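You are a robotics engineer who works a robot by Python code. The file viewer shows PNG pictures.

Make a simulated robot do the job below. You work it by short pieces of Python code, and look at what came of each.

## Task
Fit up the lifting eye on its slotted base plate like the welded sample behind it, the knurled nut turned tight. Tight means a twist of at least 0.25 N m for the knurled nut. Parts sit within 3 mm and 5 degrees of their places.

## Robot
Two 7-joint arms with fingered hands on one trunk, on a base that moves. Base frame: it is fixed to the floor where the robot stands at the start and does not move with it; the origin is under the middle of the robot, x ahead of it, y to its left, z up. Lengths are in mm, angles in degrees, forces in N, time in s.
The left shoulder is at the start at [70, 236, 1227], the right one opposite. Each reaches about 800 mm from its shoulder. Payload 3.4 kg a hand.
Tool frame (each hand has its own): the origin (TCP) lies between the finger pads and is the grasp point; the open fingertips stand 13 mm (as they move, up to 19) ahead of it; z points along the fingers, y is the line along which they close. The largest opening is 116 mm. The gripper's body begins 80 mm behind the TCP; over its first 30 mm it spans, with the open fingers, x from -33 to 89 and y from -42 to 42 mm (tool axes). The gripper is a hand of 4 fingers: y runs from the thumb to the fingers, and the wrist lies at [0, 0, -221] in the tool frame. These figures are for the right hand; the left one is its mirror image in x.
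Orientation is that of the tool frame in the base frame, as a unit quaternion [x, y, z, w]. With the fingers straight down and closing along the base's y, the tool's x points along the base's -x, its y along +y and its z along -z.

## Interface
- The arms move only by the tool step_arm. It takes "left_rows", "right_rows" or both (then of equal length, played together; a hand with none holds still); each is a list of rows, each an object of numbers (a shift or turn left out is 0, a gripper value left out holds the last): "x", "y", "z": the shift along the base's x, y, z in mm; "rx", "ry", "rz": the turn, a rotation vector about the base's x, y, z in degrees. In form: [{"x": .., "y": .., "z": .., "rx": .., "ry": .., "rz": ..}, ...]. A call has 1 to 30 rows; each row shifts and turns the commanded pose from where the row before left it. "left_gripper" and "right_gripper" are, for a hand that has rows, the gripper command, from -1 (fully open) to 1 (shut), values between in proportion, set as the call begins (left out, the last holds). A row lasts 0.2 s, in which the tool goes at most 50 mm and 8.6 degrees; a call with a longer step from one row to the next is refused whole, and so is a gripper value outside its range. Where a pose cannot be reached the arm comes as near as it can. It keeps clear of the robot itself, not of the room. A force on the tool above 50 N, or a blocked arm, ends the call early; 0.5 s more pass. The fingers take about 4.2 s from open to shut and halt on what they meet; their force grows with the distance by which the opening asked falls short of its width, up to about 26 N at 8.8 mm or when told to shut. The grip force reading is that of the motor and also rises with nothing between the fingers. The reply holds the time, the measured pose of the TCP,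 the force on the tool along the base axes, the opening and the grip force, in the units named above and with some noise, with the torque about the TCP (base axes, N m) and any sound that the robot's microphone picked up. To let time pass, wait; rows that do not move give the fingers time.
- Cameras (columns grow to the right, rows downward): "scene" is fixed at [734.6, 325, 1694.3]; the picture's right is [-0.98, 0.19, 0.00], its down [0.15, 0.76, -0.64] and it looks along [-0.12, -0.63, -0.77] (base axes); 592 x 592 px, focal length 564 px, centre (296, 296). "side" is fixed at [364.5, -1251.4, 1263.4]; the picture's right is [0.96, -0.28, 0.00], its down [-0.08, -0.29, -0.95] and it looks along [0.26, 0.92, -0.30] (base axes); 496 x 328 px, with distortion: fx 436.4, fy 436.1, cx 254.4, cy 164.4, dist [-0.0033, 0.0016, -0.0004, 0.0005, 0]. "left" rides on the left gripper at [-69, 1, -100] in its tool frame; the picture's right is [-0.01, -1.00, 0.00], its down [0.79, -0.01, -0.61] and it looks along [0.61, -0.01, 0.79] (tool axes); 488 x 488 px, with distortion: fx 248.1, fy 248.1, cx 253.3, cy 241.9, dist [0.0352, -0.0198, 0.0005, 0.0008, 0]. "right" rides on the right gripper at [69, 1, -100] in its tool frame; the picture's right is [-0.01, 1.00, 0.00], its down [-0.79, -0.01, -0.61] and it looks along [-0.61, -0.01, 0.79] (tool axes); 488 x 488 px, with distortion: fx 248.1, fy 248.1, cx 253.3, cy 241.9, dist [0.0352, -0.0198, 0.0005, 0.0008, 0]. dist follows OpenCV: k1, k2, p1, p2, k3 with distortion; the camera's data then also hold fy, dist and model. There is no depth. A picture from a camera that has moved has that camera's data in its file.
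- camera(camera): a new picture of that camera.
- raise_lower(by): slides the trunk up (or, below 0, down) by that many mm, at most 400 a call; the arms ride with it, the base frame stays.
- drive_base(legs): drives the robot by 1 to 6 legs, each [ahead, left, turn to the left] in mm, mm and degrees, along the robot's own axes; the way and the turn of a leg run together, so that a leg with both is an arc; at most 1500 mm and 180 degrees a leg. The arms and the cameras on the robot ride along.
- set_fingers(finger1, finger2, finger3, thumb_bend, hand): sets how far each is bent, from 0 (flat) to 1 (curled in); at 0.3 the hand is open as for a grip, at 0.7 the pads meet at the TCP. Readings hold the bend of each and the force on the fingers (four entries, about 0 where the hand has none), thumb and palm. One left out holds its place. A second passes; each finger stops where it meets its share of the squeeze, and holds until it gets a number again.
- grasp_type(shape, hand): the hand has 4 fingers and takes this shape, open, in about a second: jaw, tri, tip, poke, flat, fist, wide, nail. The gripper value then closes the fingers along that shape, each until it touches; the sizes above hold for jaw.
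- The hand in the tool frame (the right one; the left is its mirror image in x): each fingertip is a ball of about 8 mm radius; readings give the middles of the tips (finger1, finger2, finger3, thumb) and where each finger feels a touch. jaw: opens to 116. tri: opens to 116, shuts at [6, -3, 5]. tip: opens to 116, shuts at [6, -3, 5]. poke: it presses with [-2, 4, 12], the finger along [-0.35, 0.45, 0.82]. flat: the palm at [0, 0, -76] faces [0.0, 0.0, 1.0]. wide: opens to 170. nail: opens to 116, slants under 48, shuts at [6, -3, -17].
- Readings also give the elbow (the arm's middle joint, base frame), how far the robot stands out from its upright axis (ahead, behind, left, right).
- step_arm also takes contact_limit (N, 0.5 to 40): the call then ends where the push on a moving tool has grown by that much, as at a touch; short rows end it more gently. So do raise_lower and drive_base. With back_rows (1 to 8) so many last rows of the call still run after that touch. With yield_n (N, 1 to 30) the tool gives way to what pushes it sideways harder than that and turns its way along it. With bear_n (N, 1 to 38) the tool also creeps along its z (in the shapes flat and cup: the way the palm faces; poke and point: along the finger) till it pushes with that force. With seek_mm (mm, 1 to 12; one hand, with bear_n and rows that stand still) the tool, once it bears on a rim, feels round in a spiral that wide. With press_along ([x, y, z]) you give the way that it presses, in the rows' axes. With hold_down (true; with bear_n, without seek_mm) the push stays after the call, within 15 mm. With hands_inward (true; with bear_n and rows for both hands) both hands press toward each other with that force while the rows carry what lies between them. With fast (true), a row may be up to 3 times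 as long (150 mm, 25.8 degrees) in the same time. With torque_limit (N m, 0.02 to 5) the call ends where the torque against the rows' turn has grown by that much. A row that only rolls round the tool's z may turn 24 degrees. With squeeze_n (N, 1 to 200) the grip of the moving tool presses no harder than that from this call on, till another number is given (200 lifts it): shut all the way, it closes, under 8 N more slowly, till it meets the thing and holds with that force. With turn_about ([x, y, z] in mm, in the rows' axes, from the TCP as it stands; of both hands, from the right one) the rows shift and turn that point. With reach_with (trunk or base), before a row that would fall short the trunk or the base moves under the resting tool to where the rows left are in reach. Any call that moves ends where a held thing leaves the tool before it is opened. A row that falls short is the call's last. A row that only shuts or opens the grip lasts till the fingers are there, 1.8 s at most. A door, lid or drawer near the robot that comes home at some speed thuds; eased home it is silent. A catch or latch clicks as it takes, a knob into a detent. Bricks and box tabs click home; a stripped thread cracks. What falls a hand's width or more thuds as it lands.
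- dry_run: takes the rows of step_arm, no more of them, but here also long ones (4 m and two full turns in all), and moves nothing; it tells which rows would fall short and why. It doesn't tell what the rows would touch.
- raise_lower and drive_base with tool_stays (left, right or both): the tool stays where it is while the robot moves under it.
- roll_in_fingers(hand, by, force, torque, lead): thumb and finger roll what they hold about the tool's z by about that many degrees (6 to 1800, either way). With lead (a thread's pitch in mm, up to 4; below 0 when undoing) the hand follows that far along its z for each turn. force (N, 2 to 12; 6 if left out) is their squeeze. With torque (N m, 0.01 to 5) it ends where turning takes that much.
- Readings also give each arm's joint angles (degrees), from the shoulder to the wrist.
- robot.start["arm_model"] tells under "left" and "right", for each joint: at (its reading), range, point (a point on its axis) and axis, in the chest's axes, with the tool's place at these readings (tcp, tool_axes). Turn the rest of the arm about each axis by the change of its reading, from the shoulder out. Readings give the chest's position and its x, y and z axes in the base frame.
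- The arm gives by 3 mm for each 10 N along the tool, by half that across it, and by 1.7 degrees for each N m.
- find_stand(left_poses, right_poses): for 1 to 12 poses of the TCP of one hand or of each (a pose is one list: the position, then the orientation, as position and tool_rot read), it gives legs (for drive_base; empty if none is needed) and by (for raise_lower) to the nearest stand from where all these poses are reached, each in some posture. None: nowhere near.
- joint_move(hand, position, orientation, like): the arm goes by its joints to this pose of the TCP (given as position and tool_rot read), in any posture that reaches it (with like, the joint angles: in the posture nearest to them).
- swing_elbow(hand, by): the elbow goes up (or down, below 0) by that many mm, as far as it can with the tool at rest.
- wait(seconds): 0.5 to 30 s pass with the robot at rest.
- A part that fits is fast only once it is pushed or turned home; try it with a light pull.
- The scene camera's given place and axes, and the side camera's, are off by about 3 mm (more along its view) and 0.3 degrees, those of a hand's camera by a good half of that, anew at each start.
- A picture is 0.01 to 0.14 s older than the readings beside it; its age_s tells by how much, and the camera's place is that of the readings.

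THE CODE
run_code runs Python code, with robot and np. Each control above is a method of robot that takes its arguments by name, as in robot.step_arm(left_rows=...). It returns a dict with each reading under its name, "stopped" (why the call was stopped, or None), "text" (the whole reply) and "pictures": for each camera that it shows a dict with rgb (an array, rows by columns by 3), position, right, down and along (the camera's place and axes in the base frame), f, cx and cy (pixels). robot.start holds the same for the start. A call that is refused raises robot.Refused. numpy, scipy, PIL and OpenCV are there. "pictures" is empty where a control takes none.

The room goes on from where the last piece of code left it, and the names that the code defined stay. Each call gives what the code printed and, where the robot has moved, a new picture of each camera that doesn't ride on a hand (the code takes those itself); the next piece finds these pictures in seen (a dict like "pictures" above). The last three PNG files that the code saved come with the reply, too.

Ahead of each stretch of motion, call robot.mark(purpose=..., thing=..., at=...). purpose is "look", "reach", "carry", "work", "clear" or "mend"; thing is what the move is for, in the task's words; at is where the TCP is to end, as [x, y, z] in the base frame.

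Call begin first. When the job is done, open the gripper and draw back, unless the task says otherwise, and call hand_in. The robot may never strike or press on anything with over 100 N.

Request:
begin()

```text
The code runs in /workdir/runs/start0.
time_s: 0.0
left_position: [410.8, -20.5, 1086.1]
left_tool_rot: [0.0, 1.0, 0.002, -0.001]
left_wrist_force: [0.0, 0.2, 0.8]
left_ft_torque: [-0.02, -0.02, 0.02]
left_gripper_width: 115.8
left_finger_force: 0.0
left_shape: jaw
left_bend: [0.3, 0.3, 0.3, 0.3]
left_finger forces: [0.0, 0.1, 0.1, 0.1, 0.0, 0.0]
left_fingertips: [[-18.7, 66.6, 4.5], [18.3, 66.6, 4.7], [18.8, -66.3, 5.4], [-19.2, -65.8, 5.2]]
left_joint angles: [93.6, 13.6, -79.6, 95.5, -85.5, 100.8, -7.4]
left_elbow: [342.1, 270.5, 1247.3]
right_position: [324.4, -354.3, 1127.4]
right_tool_rot: [0.0, 1.0, 0.001, -0.001]
right_wrist_force: [-0.1, -0.8, -0.2]
right_ft_torque: [0.02, 0.02, 0.01]
right_gripper_width: 116.0
right_finger_force: 0.0
right_shape: jaw
right_bend: [0.3, 0.3, 0.3, 0.3]
right_finger forces: [0.0, 0.1, 0.0, 0.0, 0.0, 0.0]
right_fingertips: [[18.1, 66.3, 4.5], [-18.9, 65.8, 4.7], [-19.2, -65.2, 5.0], [18.9, -65.3, 4.8]]
right_joint angles: [28.1, 109.5, -9.5, 128.5, -64.3, 94.1, 123.1]
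right_elbow: [53.2, -495.5, 1316.3]
trunk travel left (down, up): [-733.0, 207.0]
robot x, y, heading: [-4.0, -0.6, 0.2]
stands out: [506.0, 263.0, 330.0, 572.0]
chest position: [2.9, -1.7, 1226.9]
chest axes: [[1.0, 0.0, -0.0021], [0.0, 1.0, 0.0014], [0.0021, -0.0014, 1.0]]
at 0 s; pictures: scene, side
```

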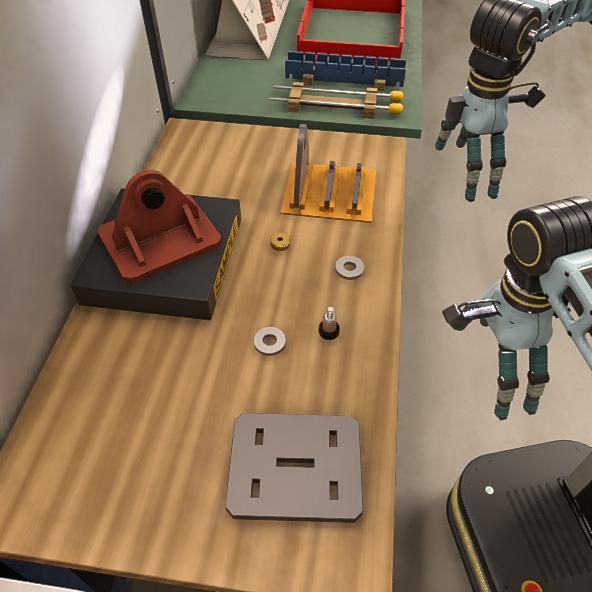

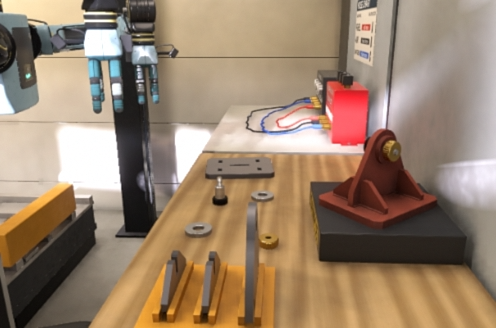

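```python
from PIL import Image
import cv2, os
print(robot.start.keys())
print(robot.start['arm_model'])
P0=robot.start['pictures']
for k,p in P0.items():
    print(k,{a:b for a,b in p.items() if a!='rgb'})
def crop(p,x0,y0,x1,y1,s,name):
    im=p['rgb'] if isinstance(p,dict) else p
    c=Image.fromarray(np.asarray(im).astype(np.uint8)[y0:y1,x0:x1]).resize((int((x1-x0)*s),int((y1-y0)*s)),Image.BICUBIC)
    c.save(name)
crop(P0['scene'],70,150,250,330,5,'a.png')
crop(P0['scene'],240,110,400,370,4,'b.png')
crop(P0['side'],300,115,470,270,6,'c.png')
```

```text
dict_keys(['stopped', 'text', 'time_s', 'left_position', 'left_tool_rot', 'left_wrist_force', 'left_ft_torque', 'left_gripper_width', 'left_finger_force', 'left_shape', 'left_bend', 'left_finger forces', 'left_fingertips', 'left_joint angles', 'left_elbow', 'right_position', 'right_tool_rot', 'right_wrist_force', 'right_ft_torque', 'right_gripper_width', 'right_finger_force', 'right_shape', 'right_bend', 'right_finger forces', 'right_fingertips', 'right_joint angles', 'right_elbow', 'trunk travel left (down, up)', 'robot x, y, heading', 'stands out', 'chest position', 'chest axes', 'pictures', 'arm_model'])
{'left': {'at': [93.6, 13.65, -79.57, 95.48, -85.45, 100.85, -7.44], 'range': [[-66.0, 170.0], [-23.0, 147.0], [-147.0, 147.0], [2.0, 144.0], [-164.0, 164.0], [-115.0, 115.0], [-172.0, 172.0]], 'point': [[67.4, 170.9, 0.0], [67.4, 237.8, -0.1], [146.9, 257.2, 5.1], [338.9, 275.0, 22.7], [379.4, 184.5, 43.5], [405.5, -16.4, 82.8], [405.7, -16.5, 27.8]], 'axis': [[0.0, -1.0, 0.0014], [-0.0649, 0.0014, 0.9979], [-0.9697, -0.2361, -0.0628], [0.1065, -0.1773, -0.9784], [-0.1263, 0.9736, -0.1902], [0.9916, 0.1293, 0.0035], [-0.0037, 0.0016, 1.0]], 'slides': [False, False, False, False, False, False, False], 'tcp': [406.3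, -16.8, -138.6], 'tool_axes': [[-1.0, 0.0002, -0.0037], [0.0002, 1.0, -0.0016], [0.0037, -0.0016, -1.0]]}, 'right': {'at': [28.05, 109.45, -9.52, 128.55, -64.31, 94.09, 123.07], 'range': [[-66.0, 170.0], [-23.0, 147.0], [-147.0, 147.0], [2.0, 144.0], [-164.0, 164.0], [-115.0, 115.0], [-172.0, 172.0]], 'point': [[67.4, -167.5, 0.5], [67.4, -234.4, 0.6], [54.5, -311.7, 24.8], [51.4, -493.7, 90.6], [145.9, -462.9, 110.2], [318.3, -350.5, 125.2], [318.5, -350.6, 70.2]], 'axis': [[0.0, -1.0, 0.0014], [-0.8815, -0.0007, -0.4722], [-0.1572, -0.9425, 0.2949], [-0.2932, 0.3297, 0.8974], [0.8355, 0.5446, 0.0729], [-0.5459, 0.8379, -0.0031], [0.003, -0.0017, -1.0]], 'slides': [False, False, False, False, False, False, False], 'tcp': [319.0, -350.9, -96.2], 'tool_axes': [[-1.0, -0.0002, -0.003], [-0.0002, 1.0, -0.0017], [0.003, -0.0017, -1.0]]}}
scene {'position': array([ 734.6,  325. , 1694.3]), 'right': array([-0.9813,  0.1923,  0.    ]), 'down': array([ 0.148 ,  0.7552, -0.6386]), 'along': array([-0.1228, -0.6267, -0.7695]), 'f': 563.7, 'cx': 296.0, 'cy': 296.0, 'age_s': 0.032}
right {'position': array([ 255.9, -354.6, 1228.8]), 'right': array([9.3e-03, 1.0e+00, 4.0e-04]), 'down': array([ 0.7957, -0.0077,  0.6056]), 'along': array([ 0.6056, -0.0053, -0.7958]), 'f': 248.1, 'cx': 253.3, 'cy': 241.9, 'fy': 248.1, 'dist': array([ 0.0352, -0.0198,  0.0005,  0.0008,  0.    ]), 'model': 'radial', 'age_s': 0.056}
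left {'position': array([ 479.4,  -17.6, 1186.3]), 'right': array([ 0.0089, -1.    , -0.0012]), 'down': array([-0.7941, -0.0078,  0.6078]), 'along': array([-0.6078, -0.0044, -0.7941]), 'f': 248.1, 'cx': 253.3, 'cy': 241.9, 'fy': 248.1, 'dist': array([ 0.0352, -0.0198,  0.0005,  0.0008,  0.    ]), 'model': 'radial', 'age_s': 0.041}
side {'position': array([  364.5, -1251.4,  1263.4]), 'right': array([ 0.9611, -0.2763,  0.    ]), 'down': array([-0.0835, -0.2904, -0.9532]), 'along': array([ 0.2634,  0.9161, -0.3022]), 'f': 436.4, 'cx': 254.4, 'cy': 164.4, 'fy': 436.1, 'dist': array([-0.0033,  0.0016, -0.0004,  0.0005,  0.    ]), 'model': 'radial', 'age_s': 0.036}
at 0 s; pictures: a.png, b.png, c.png
```

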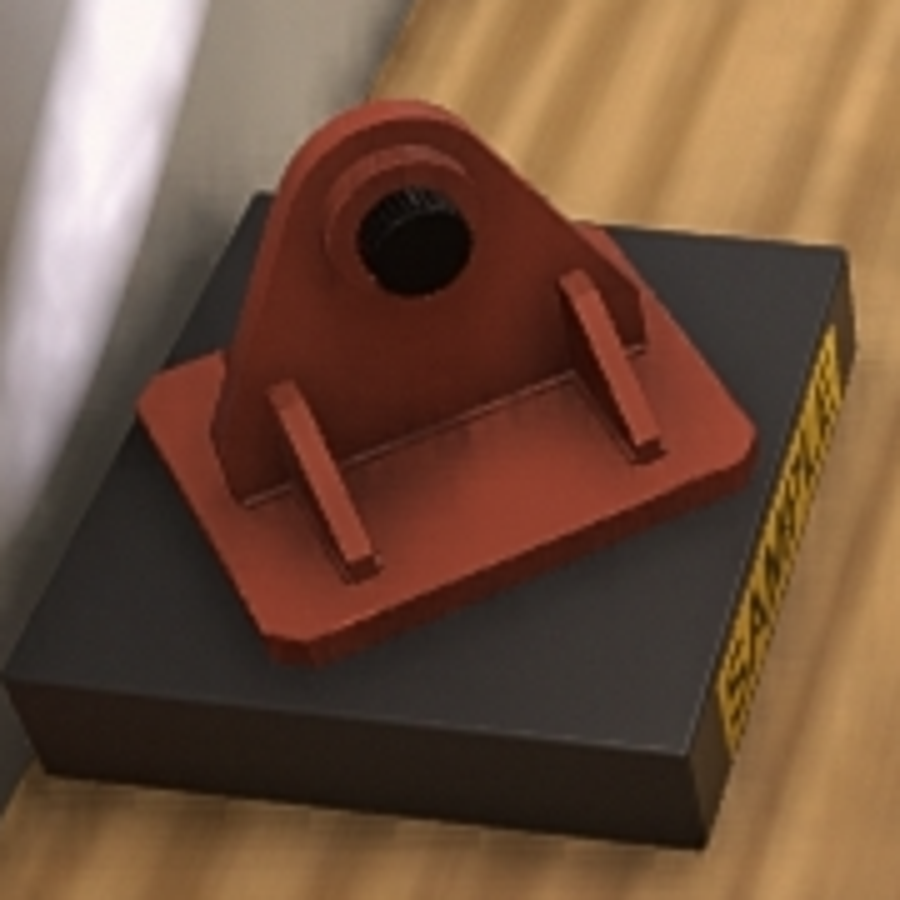

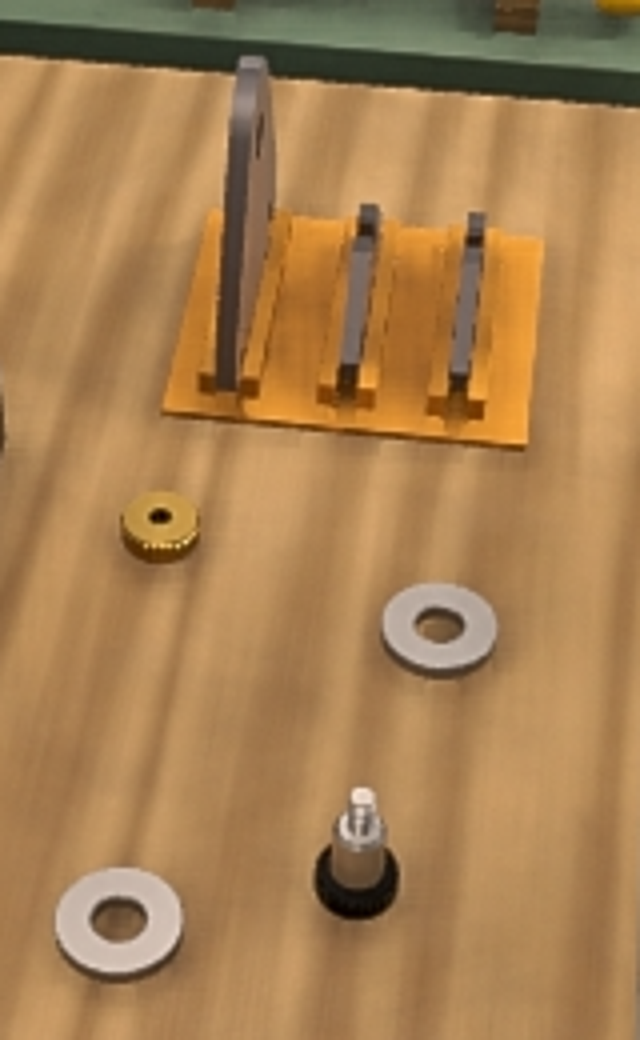

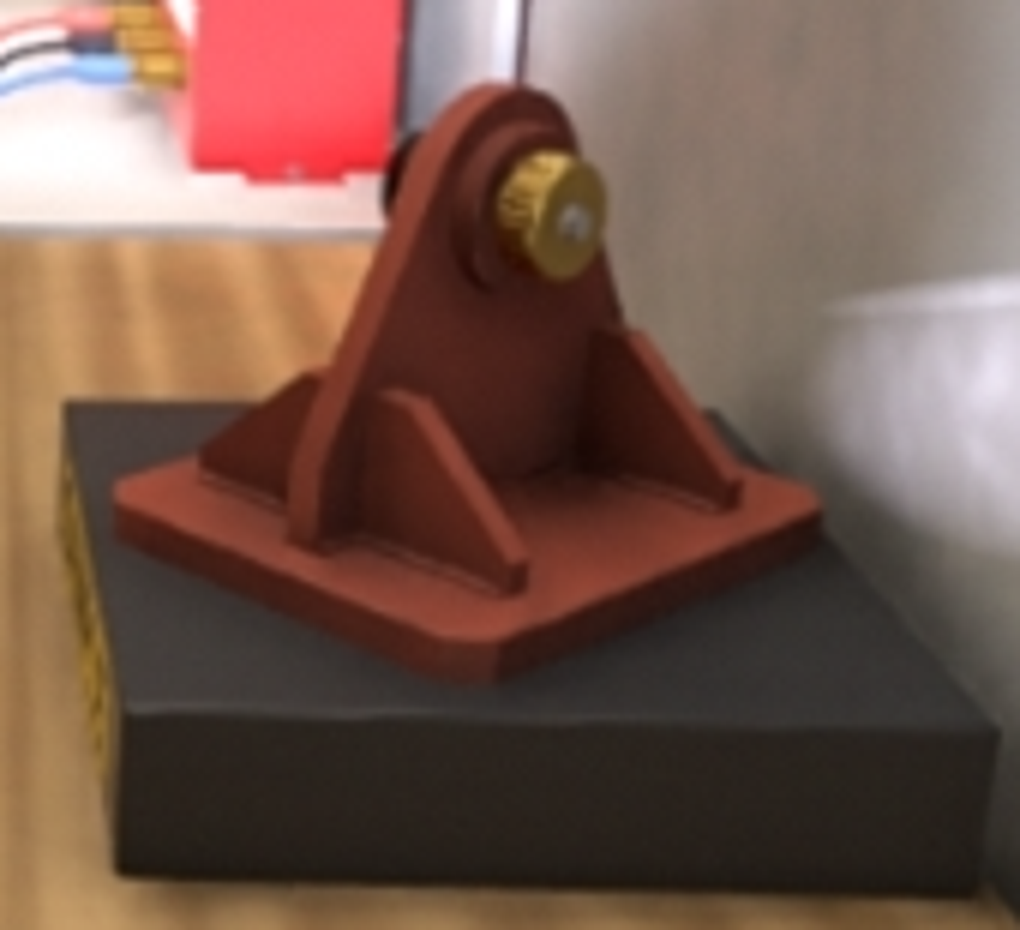

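```python
def cam(name,n=1):
    ps=[robot.camera(camera=name)['pictures'][name] for i in range(n)]
    p=dict(ps[-1]); p['rgb']=np.mean([q['rgb'].astype(float) for q in ps],0).round().astype(np.uint8)
    for k in ('position','right','down','along'):
        p[k]=np.mean([q[k] for q in ps],0)
    return p
S0=cam('scene',6); D0=cam('side',6)
crop(D0,130,150,300,328,6,'a.png')
crop(S0,215,400,375,535,6,'b.png')
Image.fromarray(np.hstack([P0['left']['rgb'],P0['right']['rgb']])).resize((1464,732),Image.BICUBIC).save('c.png')
```

```text
at 0 s; pictures: a.png, b.png, c.png
```

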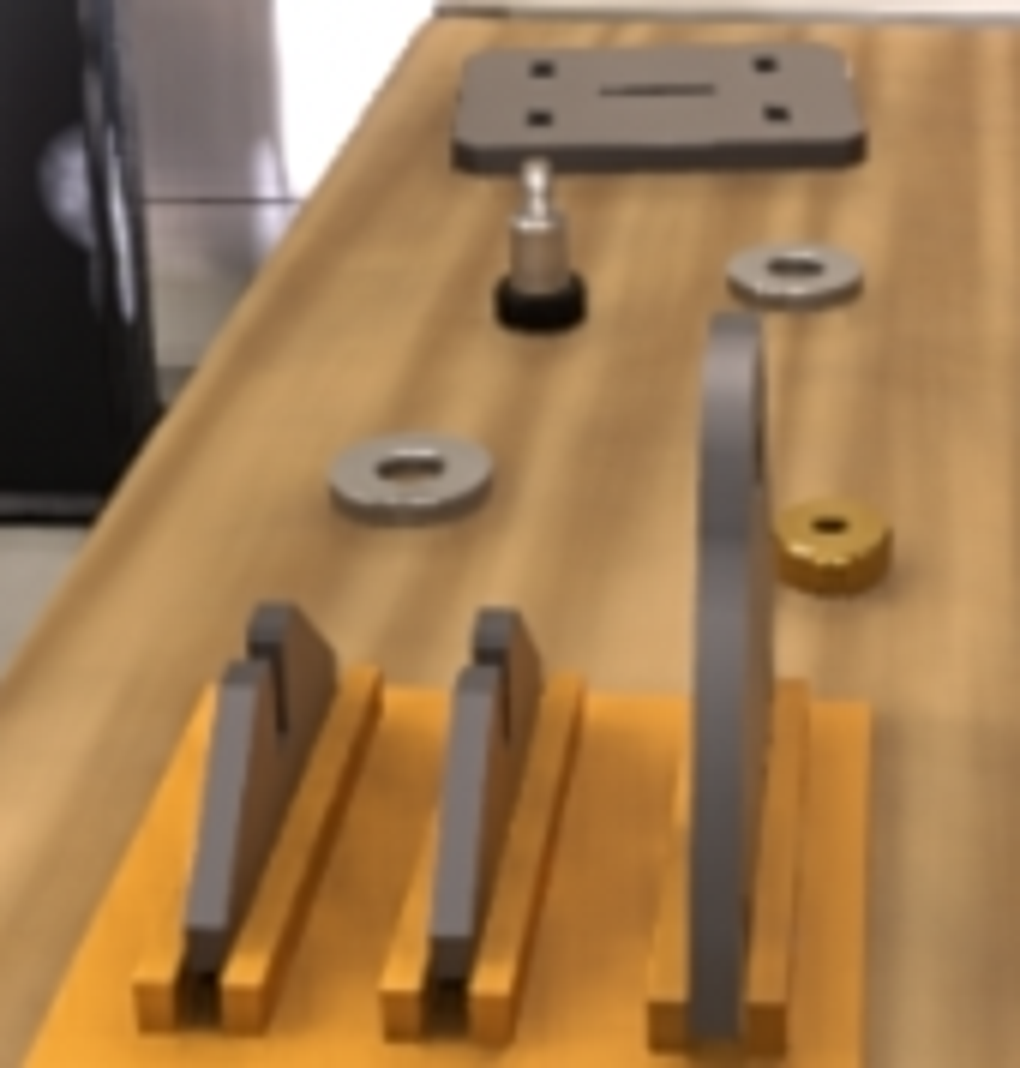

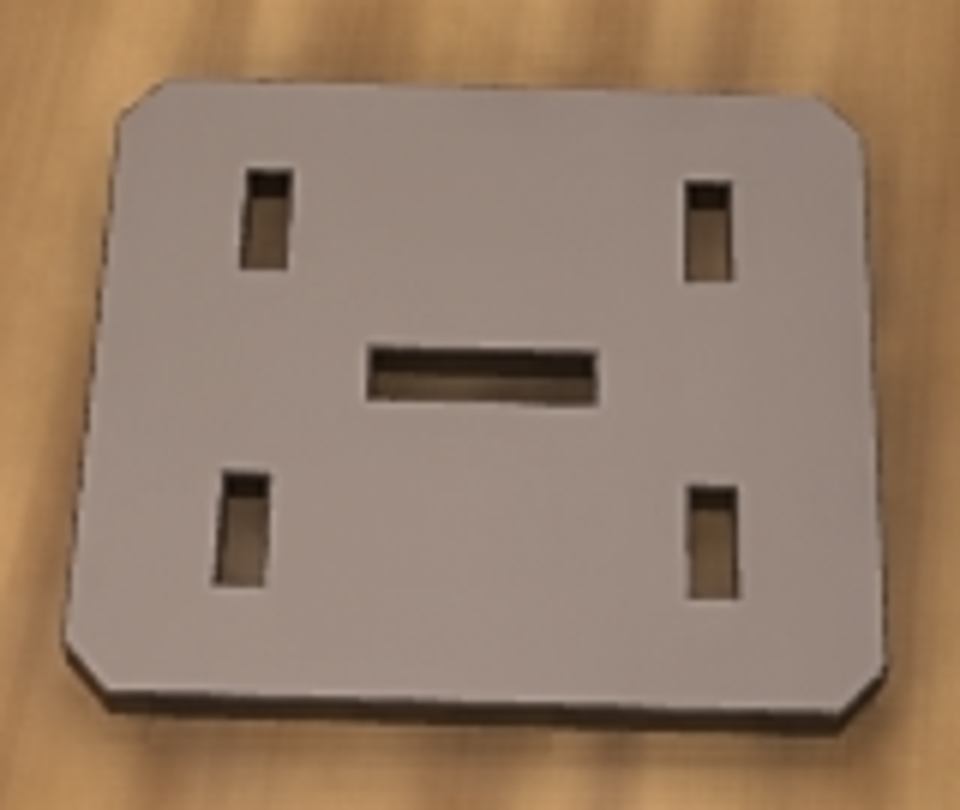

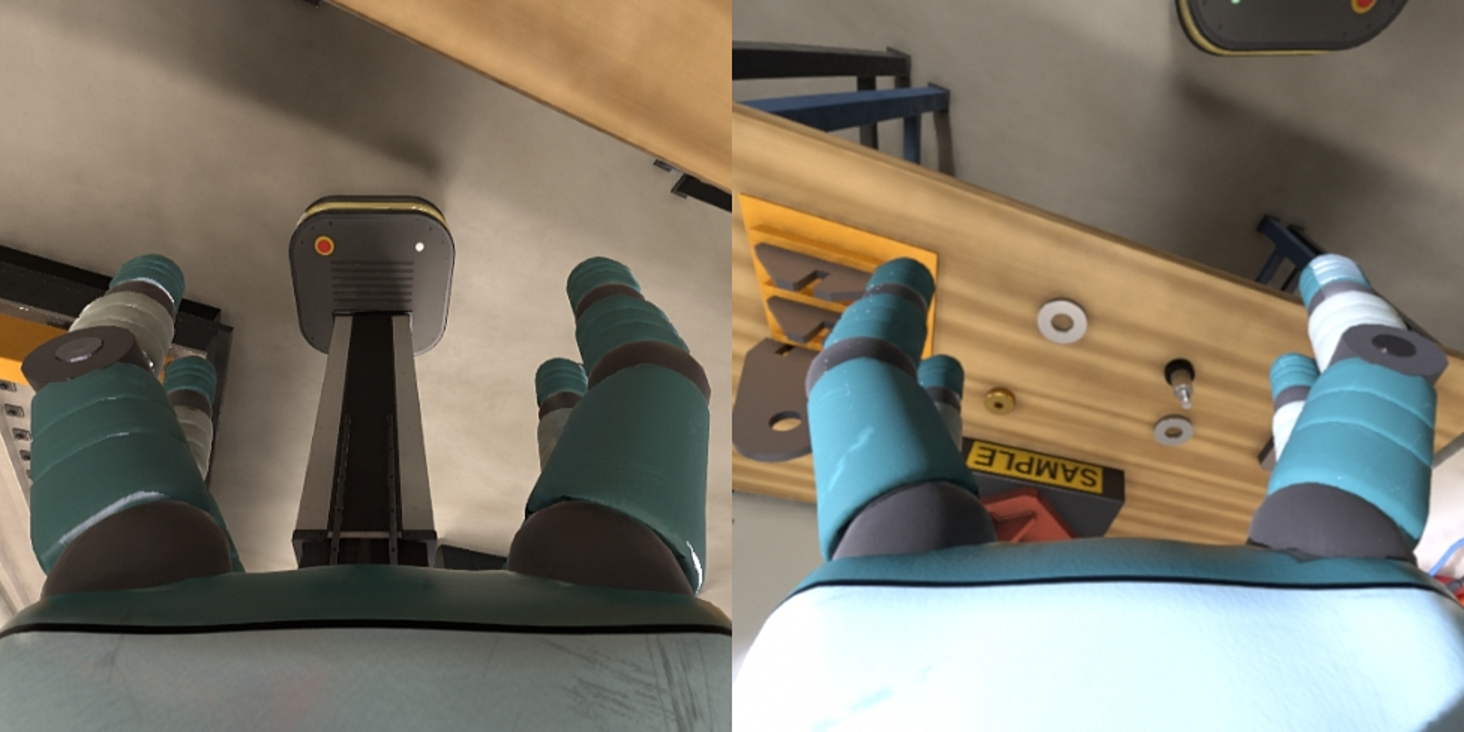

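```python
from scipy.spatial.transform import Rotation as Rot
from scipy.optimize import least_squares
np.set_printoptions(precision=2,suppress=True,linewidth=160)
def ray(p,u,v):
    K=np.array([[p['f'],0,p['cx']],[0,p.get('fy',p['f']),p['cy']],[0,0,1.]])
    d=np.array(p.get('dist',np.zeros(5)),float)
    x,y=cv2.undistortPoints(np.array([[[u,v]]],float),K,d)[0,0]
    r=np.array(p['right'])*x+np.array(p['down'])*y+np.array(p['along'])
    return np.array(p['position'],float),r/np.linalg.norm(r)
def proj(p,X):
    X=np.atleast_2d(np.array(X,float))-p['position']
    z=X@p['along']; x=X@p['right']/z; y=X@p['down']/z
    k1,k2,p1,p2,k3=p.get('dist',np.zeros(5))
    r2=x*x+y*y; g=1+k1*r2+k2*r2**2+k3*r2**3
    xd=x*g+2*p1*x*y+p2*(r2+2*x*x); yd=y*g+p1*(r2+2*y*y)+2*p2*x*y
    return np.stack([p['f']*xd+p['cx'],p.get('fy',p['f'])*yd+p['cy']],-1)
def onz(p,u,v,z):
    o,r=ray(p,u,v); return o+r*(z-o[2])/r[2]
def tri(*obs):
    A=np.zeros((3,3));b=np.zeros(3);rs=[]
    for p,u,v in obs:
        o,r=ray(p,u,v);M=np.eye(3)-np.outer(r,r);A+=M;b+=M@o;rs.append((o,M))
    X=np.linalg.solve(A,b)
    return X,np.array([np.linalg.norm(M@(X-o)) for o,M in rs])
R0=cam('right',4)
def c2(x0,y0,s): return lambda x,y:(x0+x/s-0.5,y0+y/s-0.5)
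sb=c2(240,110,4); da=c2(130,150,6); sp=c2(215,400,6); rr=lambda x,y:((x-732)/1.5-.5,y/1.5-.5)
print('w1',tri((S0,*sb(439,625)),(D0,*da(411,467)),(R0,*rr(1062,322))))
print('w2',tri((S0,*sb(119,918)),(D0,*da(795,267)),(R0,*rr(1174,431))))
print('nut',tri((S0,*sb(160,516)),(D0,*da(830,524)),(R0,*rr(999,403))))
print('pin tip',tri((S0,*sb(363,796)),(D0,*da(537,165)),(R0,*rr(1187,403))))
for a,b in [((267,220),(777,113)),((709,231),(539,118)),((243,528),(765,64)),((713,543),(541,68)),((483,375),(657,90))]:
    print('slot',tri((S0,*sp(*a)),(D0,*da(*b))))
print('eye top',tri((S0,*sb(254,68)),(D0,*da(735,318))))
crop(R0,0,110,170,330,5,'a.png')
crop(S0,270,115,390,230,8,'b.png')
crop(R0,160,180,330,310,6,'c.png')
```

```text
w1 (array([ 479.91, -414.49,  857.37]), array([0.54, 2.03, 2.11]))
w2 (array([ 667.06, -267.68,  856.19]), array([1.06, 2.27, 2.56]))
nut (array([ 604.13, -510.62,  863.56]), array([1.92, 2.81, 4.09]))
pin tip (array([ 556.14, -270.8 ,  914.09]), array([0.16, 2.1 , 2.1 ]))
slot (array([715.45, -79.26, 863.32]), array([0.18, 0.18]))
slot (array([601.45, -53.83, 863.08]), array([0.28, 0.28]))
slot (array([733.42,   1.46, 863.28]), array([0.22, 0.22]))
slot (array([619.59,  27.5 , 863.05]), array([0.01, 0.01]))
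slot (array([667.74, -26.29, 863.23]), array([0.4, 0.4]))
eye top (array([ 524.73, -676.7 , 1015.16]), array([1.28, 1.28]))
at 0 s; pictures: a.png, b.png, c.png
```

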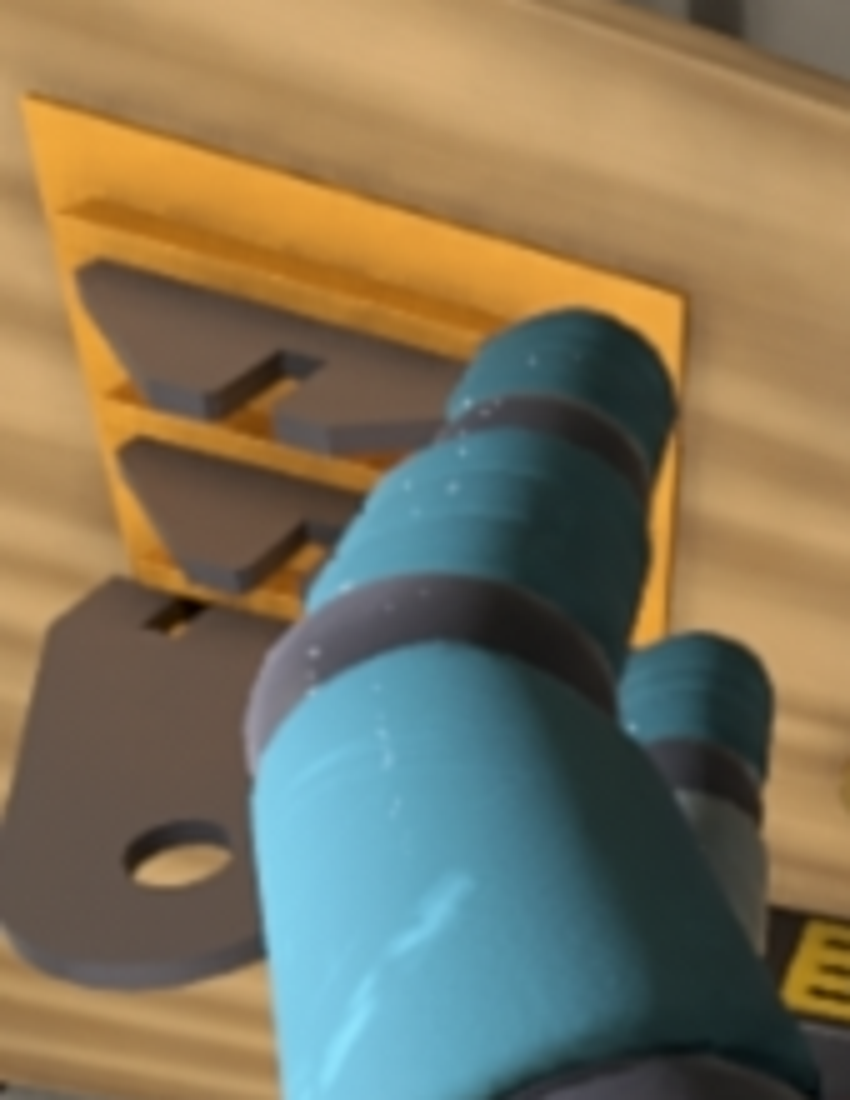

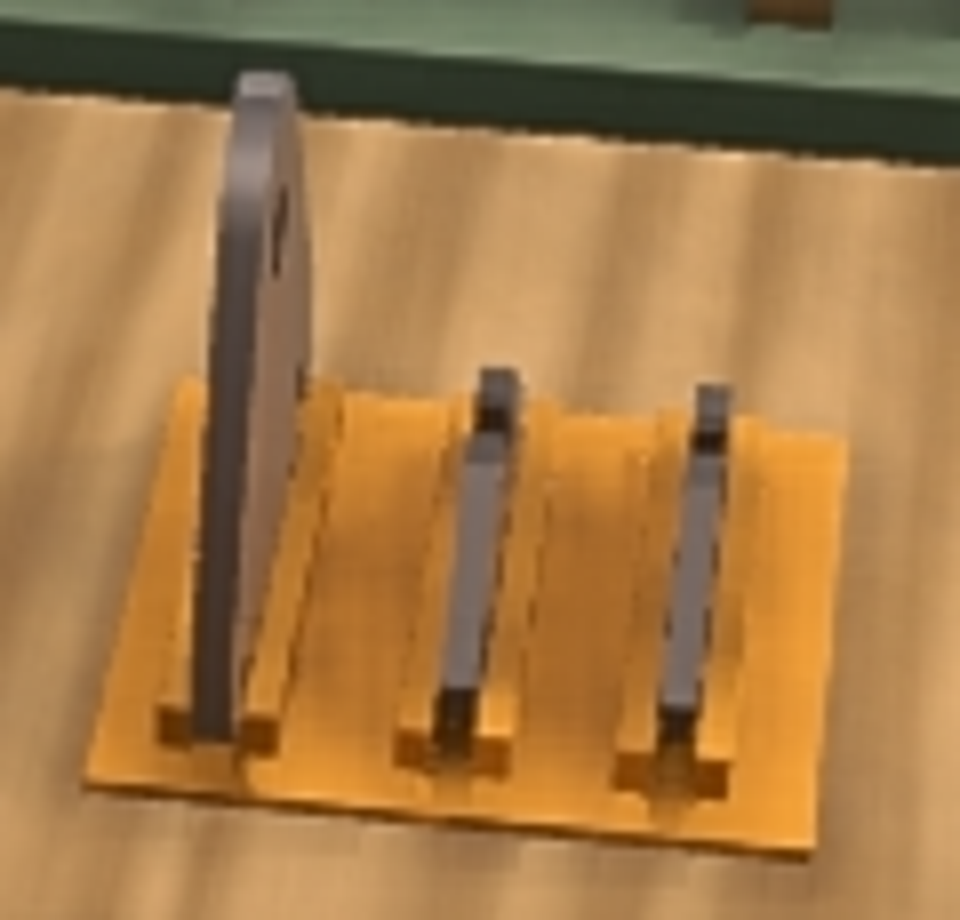

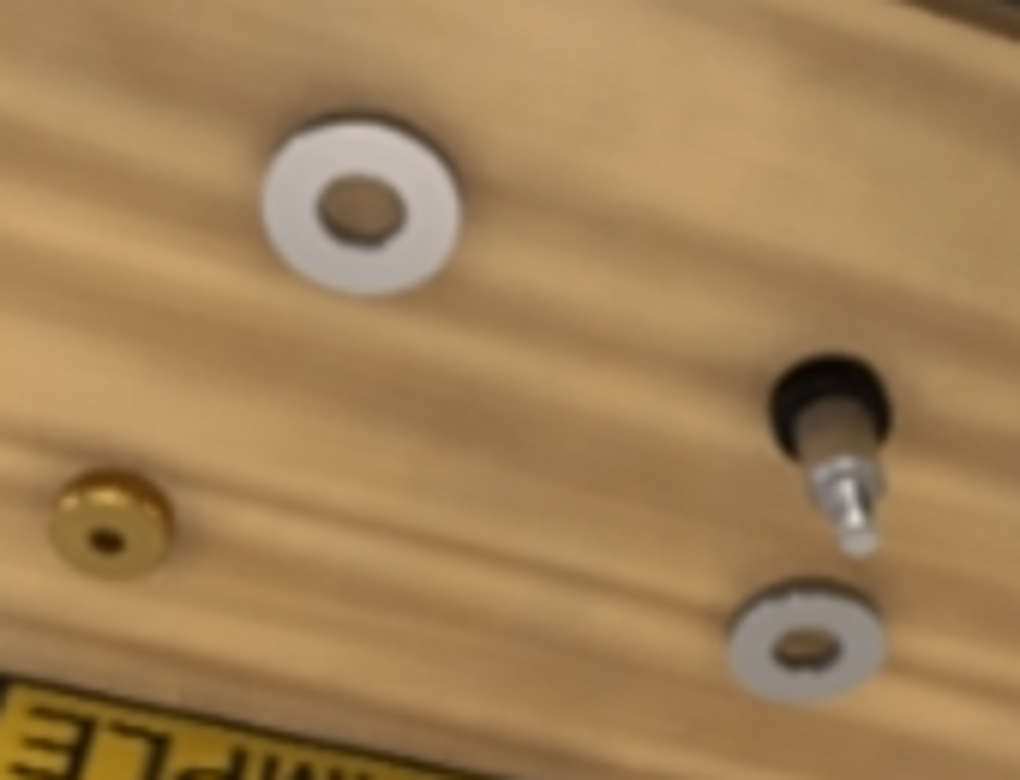

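```python
ZT=851.
def ang(a,b): d=np.array(b)-a; return np.degrees(np.arctan2(d[1],d[0])),np.linalg.norm(d)
print('edge',onz(S0,406,140,ZT),onz(S0,392,585,ZT),ang(onz(S0,406,140,ZT),onz(S0,392,585,ZT)))
print('wall',onz(S0,168,120,ZT),onz(S0,0,445,ZT))
pl=[(168,79),(820,96),(863,137),(886,665),(838,713),(108,691),(63,640),(120,119)]
PL=np.array([onz(S0,*sp(*q),863.2) for q in pl]);print(PL,PL.mean(0))
for i in range(8): print(ang(PL[i],PL[(i+1)%8]))
sl=[[(246,169),(294,170),(288,270),(239,269)],[(685,181),(732,182),(734,282),(685,281)],[(222,471),(271,472),(264,587),(213,585)],[(687,485),(738,487),(740,601),(688,599)],[(368,345),(598,351),(598,406),(366,399)]]
for s in sl:
    Q=np.array([onz(S0,*sp(*q),863.2) for q in s]);print(Q.mean(0),[np.round(ang(Q[i],Q[(i+1)%4]),1) for i in range(4)])
sr=c2(270,115,8)
rk=np.array([onz(S0,*sr(*q),ZT+4) for q in [(84,778),(814,848),(848,436),(180,376)]]);print('rack',rk,[np.round(ang(rk[i],rk[(i+1)%4]),1) for i in range(4)])
ra=c2(0,110,5)
print('rib1 far peak',tri((S0,*sr(714,394)),(D0,*da(246,668)),(R0,*ra(185,405))))
print('rib1 near peak',tri((S0,*sr(707,462)),(D0,*da(273,608)),(R0,*ra(305,433))))
print('rib2 far peak',tri((S0,*sr(497,377)),(D0,*da(478,672)),(R0,*ra(215,578))))
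print('rib2 near peak',tri((S0,*sr(487,445)),(D0,*da(495,614))))
# sizes
for nm,a,b,z in [('w1',(382,625),(497,625),857),('w1 hole',(414,625),(465,625),857),('w2',(55,918),(183,918),857),('w2 hole',(90,918),(148,918),857),('nut',(121,520),(200,520),863),('head',(314,877),(400,877),860),('shank',(335,835),(387,835),893),('thr',(350,800),(376,800),914)]:
    print(nm,ang(onz(S0,*sb(*a),z),onz(S0,*sb(*b),z)))
pin=np.array([556.1,-270.8])
for z in [851,863,865,890,895,914]: print(z,(proj(D0,[*pin,z])[0]+.5-[130,150])*6,(proj(S0,[*pin,z])[0]+.5-[240,110])*4,(proj(R0,[*pin,z])[0]+.5-[160,180])*6)
crop(S0,85,160,235,290,7,'a.png')
crop(D0,310,120,450,240,8,'b.png')
crop(D0,205,170,240,210,24,'c.png')
```

```text
edge [ 229.21 -810.51  851.  ] [570.04 166.03 851.  ] (np.float64(70.75992896553271), np.float64(1034.3121702763078))
wall [  814.2  -1015.37   851.  ] [1122.51 -149.6   851.  ]
[[ 735.49 -125.41  863.2 ]
 [ 562.42  -86.27  863.2 ]
 [ 554.16  -72.22  863.2 ]
 [ 585.42   64.76  863.2 ]
 [ 599.78   73.57  863.2 ]
 [ 771.49   34.62  863.2 ]
 [ 780.77   20.34  863.2 ]
 [ 749.81 -116.    863.2 ]] [667.42 -25.83 863.2 ]
(np.float64(167.259030390911), np.float64(177.4342368206811))
(np.float64(120.46922065094951), np.float64(16.303582169431078))
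(np.float64(77.14502449233845), np.float64(140.5048220959104))
(np.float64(31.519469472666415), np.float64(16.851177335722017))
(np.float64(-12.780887902188566), np.float64(176.0720679985456))
(np.float64(-56.976123514553876), np.float64(17.029706935028003))
(np.float64(-102.7943134737237), np.float64(139.80774455370147))
(np.float64(-146.69270023099253), np.float64(17.137607816004714))
[715.29 -79.56 863.2 ] [array([167.6,  12.9]), array([77.9, 28.5]), array([-12.3,  12.9]), array([-102.1,   28.5])]
[601.19 -53.72 863.2 ] [array([167.6,  12.5]), array([77.3, 28.4]), array([-12.3,  12.8]), array([-103.2,   28.4])]
[733.75   1.37 863.2 ] [array([167.7,  12.4]), array([77.9, 29. ]), array([-13.3,  12.6]), array([-102.6,   28.8])]
[619.53  27.41 863.2 ] [array([166.6,  12.8]), array([77.2, 28.6]), array([-13.3,  12.8]), array([-102.7,   28.6])]
[667.5  -26.21 863.2 ] [array([167.3,  59.4]), array([77.7, 14.7]), array([-12.9,  59.2]), array([-101.8,   14.5])]
rack [[ 588.83 -602.67  855.  ]
 [ 398.84 -536.65  855.  ]
 [ 339.46 -707.61  855.  ]
 [ 529.04 -774.24  855.  ]] [array([160.8, 201.1]), array([-109.2,  181. ]), array([-19.4, 200.9]), array([ 70.8, 181.7])]
rib1 far peak (array([ 403.08, -647.5 ,  921.13]), array([2.41, 1.45, 2.57]))
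rib1 near peak (array([ 412.43, -619.22,  921.32]), array([2.08, 2.07, 2.98]))
rib2 far peak (array([ 459.16, -667.6 ,  921.16]), array([1.61, 1.81, 2.85]))
rib2 near peak (array([ 469.72, -639.85,  922.47]), array([0.68, 0.68]))
w1 (np.float64(168.9125611974254), np.float64(58.08070748012979))
w1 hole (np.float64(168.91256119742536), np.float64(25.75753114336194))
w2 (np.float64(168.9125611974253), np.float64(58.08994583332682))
w2 hole (np.float64(168.91256119742536), np.float64(26.32200670572625))
nut (np.float64(168.91256119742548), np.float64(41.28277500228902))
head (np.float64(168.91256119742542), np.float64(39.44919887807319))
shank (np.float64(168.91256119742496), np.float64(23.252428900907915))
thr (np.float64(168.91256119742525), np.float64(11.46452215188274))
851 [537.75 314.42] [356.83 880.23] [830.18 403.58]
863 [537.02 287.21] [358.   864.74] [835.62 427.11]
865 [536.9  282.66] [358.2  862.13] [836.55 431.12]
890 [535.38 225.32] [360.7  828.84] [848.75 483.71]
895 [535.07 213.75] [361.22 822.03] [851.33 494.8 ]
914 [533.9 169.5] [363.2  795.67] [861.56 538.81]
at 0 s; pictures: a.png, b.png, c.png
```

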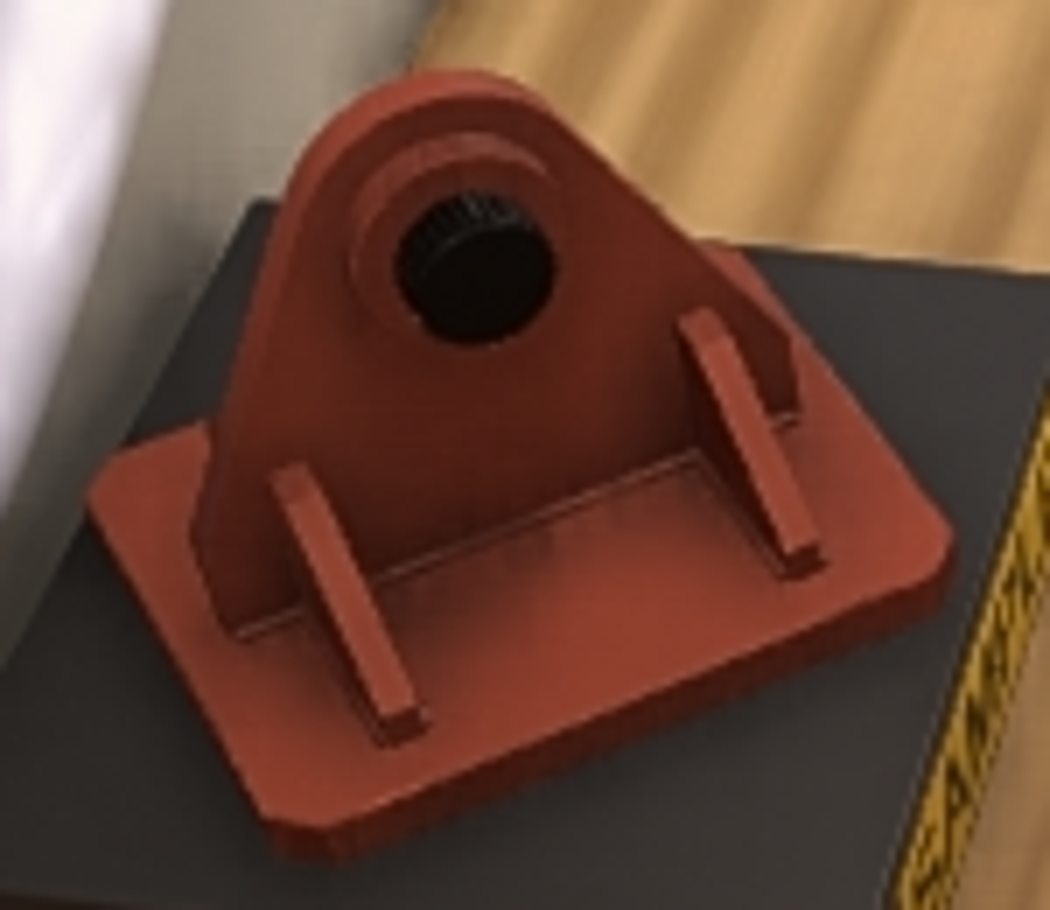

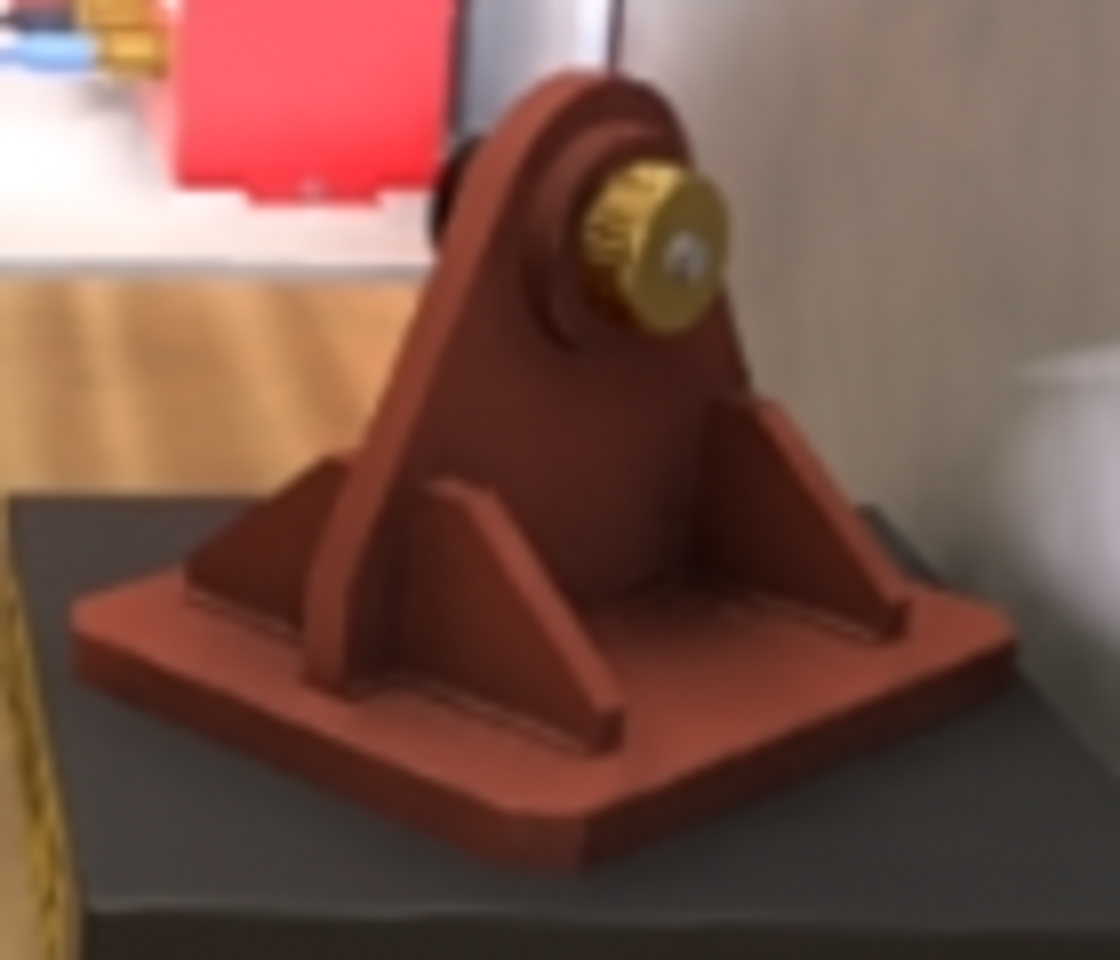

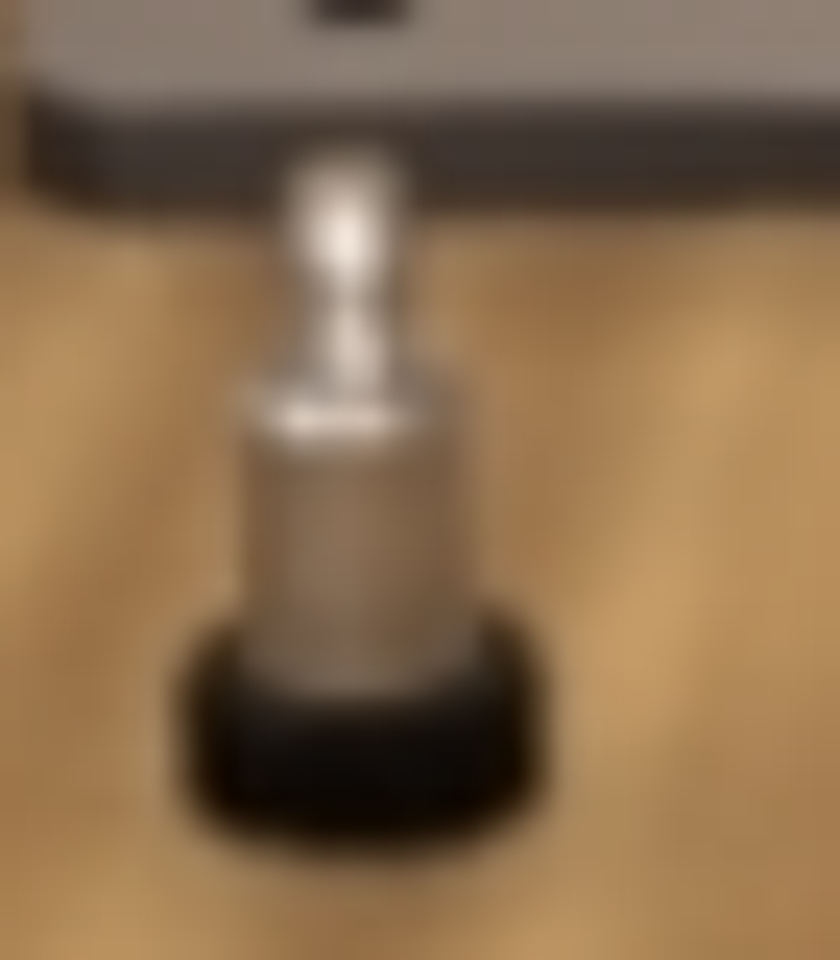

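```python
sa=c2(85,160,7); db=c2(310,120,8)
print('sample top',tri((S0,*sa(440,84)),(D0,*db(590,76))))
print('sample corner',tri((S0,*sa(950,530)),(D0,*db(76,625))), tri((S0,*sa(735,250)),(D0,*db(500,812))))
print('box',tri((S0,240,199.5),(D0,319.5,233.5)), tri((S0,207,300),(D0,310,182)))
AM=robot.start['arm_model']
def fk(side,q):
    m=AM[side]; R=np.eye(3); t=np.zeros(3); pts=[]
    for i in range(7):
        p=np.array(m['point'][i]); a=np.array(m['axis'][i]); a=a/np.linalg.norm(a)
        pts.append(R@p+t)
        Ri=Rot.from_rotvec(a*np.radians(q[i]-m['at'][i])).as_matrix()
        t=R@(p-Ri@p)+t; R=R@Ri
    return R@np.array(m['tcp'])+t, R@np.array(m['tool_axes']).T, np.array(pts)
def Rz(a): return Rot.from_euler('z',a,degrees=True).as_matrix()
RD=np.diag([-1.,1,-1])
def down(yaw): return Rz(yaw)@RD
def frame(z,x):
    z=np.array(z,float);z/=np.linalg.norm(z);x=np.array(x,float);x=x-z*(x@z);x/=np.linalg.norm(x)
    return np.stack([x,np.cross(z,x),z],1)
def ik(side,P,R,stand,q0=None,n=6):
    C=Rz(stand[2]); o=np.array([stand[0],stand[1],stand[3]])+C@[7,-1,0]
    p=C.T@(np.array(P)-o); Rc=C.T@R
    rg=np.array(AM[side]['range']); mid=rg.mean(1); hw=(rg[:,1]-rg[:,0])/2
    def f(q):
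        a,b,_=fk(side,q)
        return np.r_[a-p,Rot.from_matrix(b@Rc.T).as_rotvec()*200,1.0*((q-mid)/hw)**3]
    best=None; rng=np.random.default_rng(0)
    for k in range(n):
        s=np.array(q0 if q0 is not None else AM[side]['at']) if k==0 else mid+hw*rng.uniform(-.7,.7,7)
        r=least_squares(f,np.clip(s,rg[:,0]+.1,rg[:,1]-.1),bounds=(rg[:,0],rg[:,1]),max_nfev=60)
        if best is None or r.cost<best.cost: best=r
    return best.x,np.linalg.norm(best.fun[:6]),C@fk(side,best.x)[2][3]+o
PC=np.array([667.5,-26.1,863.2]); AU=-12.8
U=Rz(AU)[:,0];V=Rz(AU)[:,1];Z=np.array([0,0,1.])
H=PC+105*Z
poses={'rib1':('right',[408,-633,905],down(70.8)),'eye':('right',[523,-675,990],down(70.8)),'ribfar':('right',PC+58*U+40*Z,down(77.2)),
'eyeup':('right',PC+200*Z,down(-12.8)),'eyeup2':('right',PC+200*Z,down(167.2)),'w1':('right',[480,-414,870],down(77)),'pin':('right',[556,-271,890],down(77)),
'nutR':('right',H-30*V,frame(V,Z)),'nutR2':('right',H-30*V,frame(V,-U)),'nutR3':('right',H-30*V,frame(V,U)),'pinL':('left',H+30*V,frame(-V,-Z)),'pinLb':('left',H+130*V,frame(-V,-Z)),'pinL2':('left',H+30*V,frame(-V,U)),'pinL3':('left',H+30*V,frame(-V,-U))}
import time
for (a,b,h) in [(-440,-100,-15)]:
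    s=PC+a*U+b*V; st=(s[0],s[1],h,1227); print(st)
    for k,(sd,P,R) in poses.items():
        q,e,el=ik(sd,P,R,st,n=4); print(k,q.round(0),round(e,1),el.round(0))
def pq(P,R): return [float(x) for x in list(P)+list(Rot.from_matrix(R).as_quat())]
print(robot.find_stand(right_poses=[pq(P,R) for k,(sd,P,R) in poses.items() if sd=='right' and k not in('nutR3','eyeup2')],left_poses=[pq(P,R) for k,(sd,P,R) in poses.items() if k in('pinL','pinLb')])['text'])
crop(S0,420,0,592,220,5,'a.png');crop(D0,60,0,200,130,7,'b.png');crop(S0,420,190,592,430,4,'c.png')
```

```text
sample top (array([ 838.34, -515.29, 1069.85]), array([1.34, 1.34]))
sample corner (array([ 726.27, -480.53,  924.84]), array([0.91, 0.91])) (array([ 774.9 , -610.47,  924.45]), array([2.47, 2.47]))
box (array([ 674.12, -599.44,  906.87]), array([0.07, 0.07])) (array([ 767.4 , -338.37,  905.72]), array([1.09, 1.09]))
(np.float64(216.27943434360546), np.float64(-26.133596477990707), -15, 1227)
rib1 [ 11. 106. -43. 100. -78.  57.   3.] 0.0 [ 167. -535. 1285.]
eye [ 84.  77. -85.  72. -91.  88.  -0.] 0.0 [ 246. -547. 1221.]
ribfar [ 79. -17. -95.  42. -96.  81.  58.] 0.0 [ 494. -233. 1176.]
eyeup [ 99.  -7. -90.  69.  99. -92. -16.] 0.0 [ 499. -280. 1270.]
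eyeup2 [ 23. -23. -46. 105. 164. 115. -51.] 108.3 [ 371. -182. 1012.]
w1 [  49.   80.  -75.  125. -110.   74.   45.] 0.0 [ 220. -544. 1184.]
pin [  78.   48.  -99.  118. -106.   78.   70.] 0.0 [ 370. -503. 1181.]
nutR [  66.   31. -106.   85.   19.   41.  133.] 0.0 [ 414. -445. 1121.]
nutR2 [ 38.  29. -66.  85. -33.  43.  76.] 0.0 [ 356. -423. 1037.]
nutR3 [  37.   29.  -65.   85.  -34.   44. -103.] 0.0 [ 355. -422. 1035.]
pinL [ 57.  63. -95.  88.   4.  64. 142.] 0.0 [ 529.  375. 1144.]
pinLb [ 53.  68. -90.  76.   1.  81. 143.] 0.0 [ 512.  391. 1150.]
pinL2 [ 34.  61. -64.  88. -13.  65.  63.] 0.0 [ 502.  377. 1106.]
pinL3 [  18.   54.  -40.   88.  -28.   68. -107.] 0.0 [ 477.  368. 1068.]
legs: [[375.0, -75.0, 0.0], [0.0, 0.0, -15.0]]
by: 100.0
at 0 s; pictures: scene, side, a.png, b.png, c.png
```

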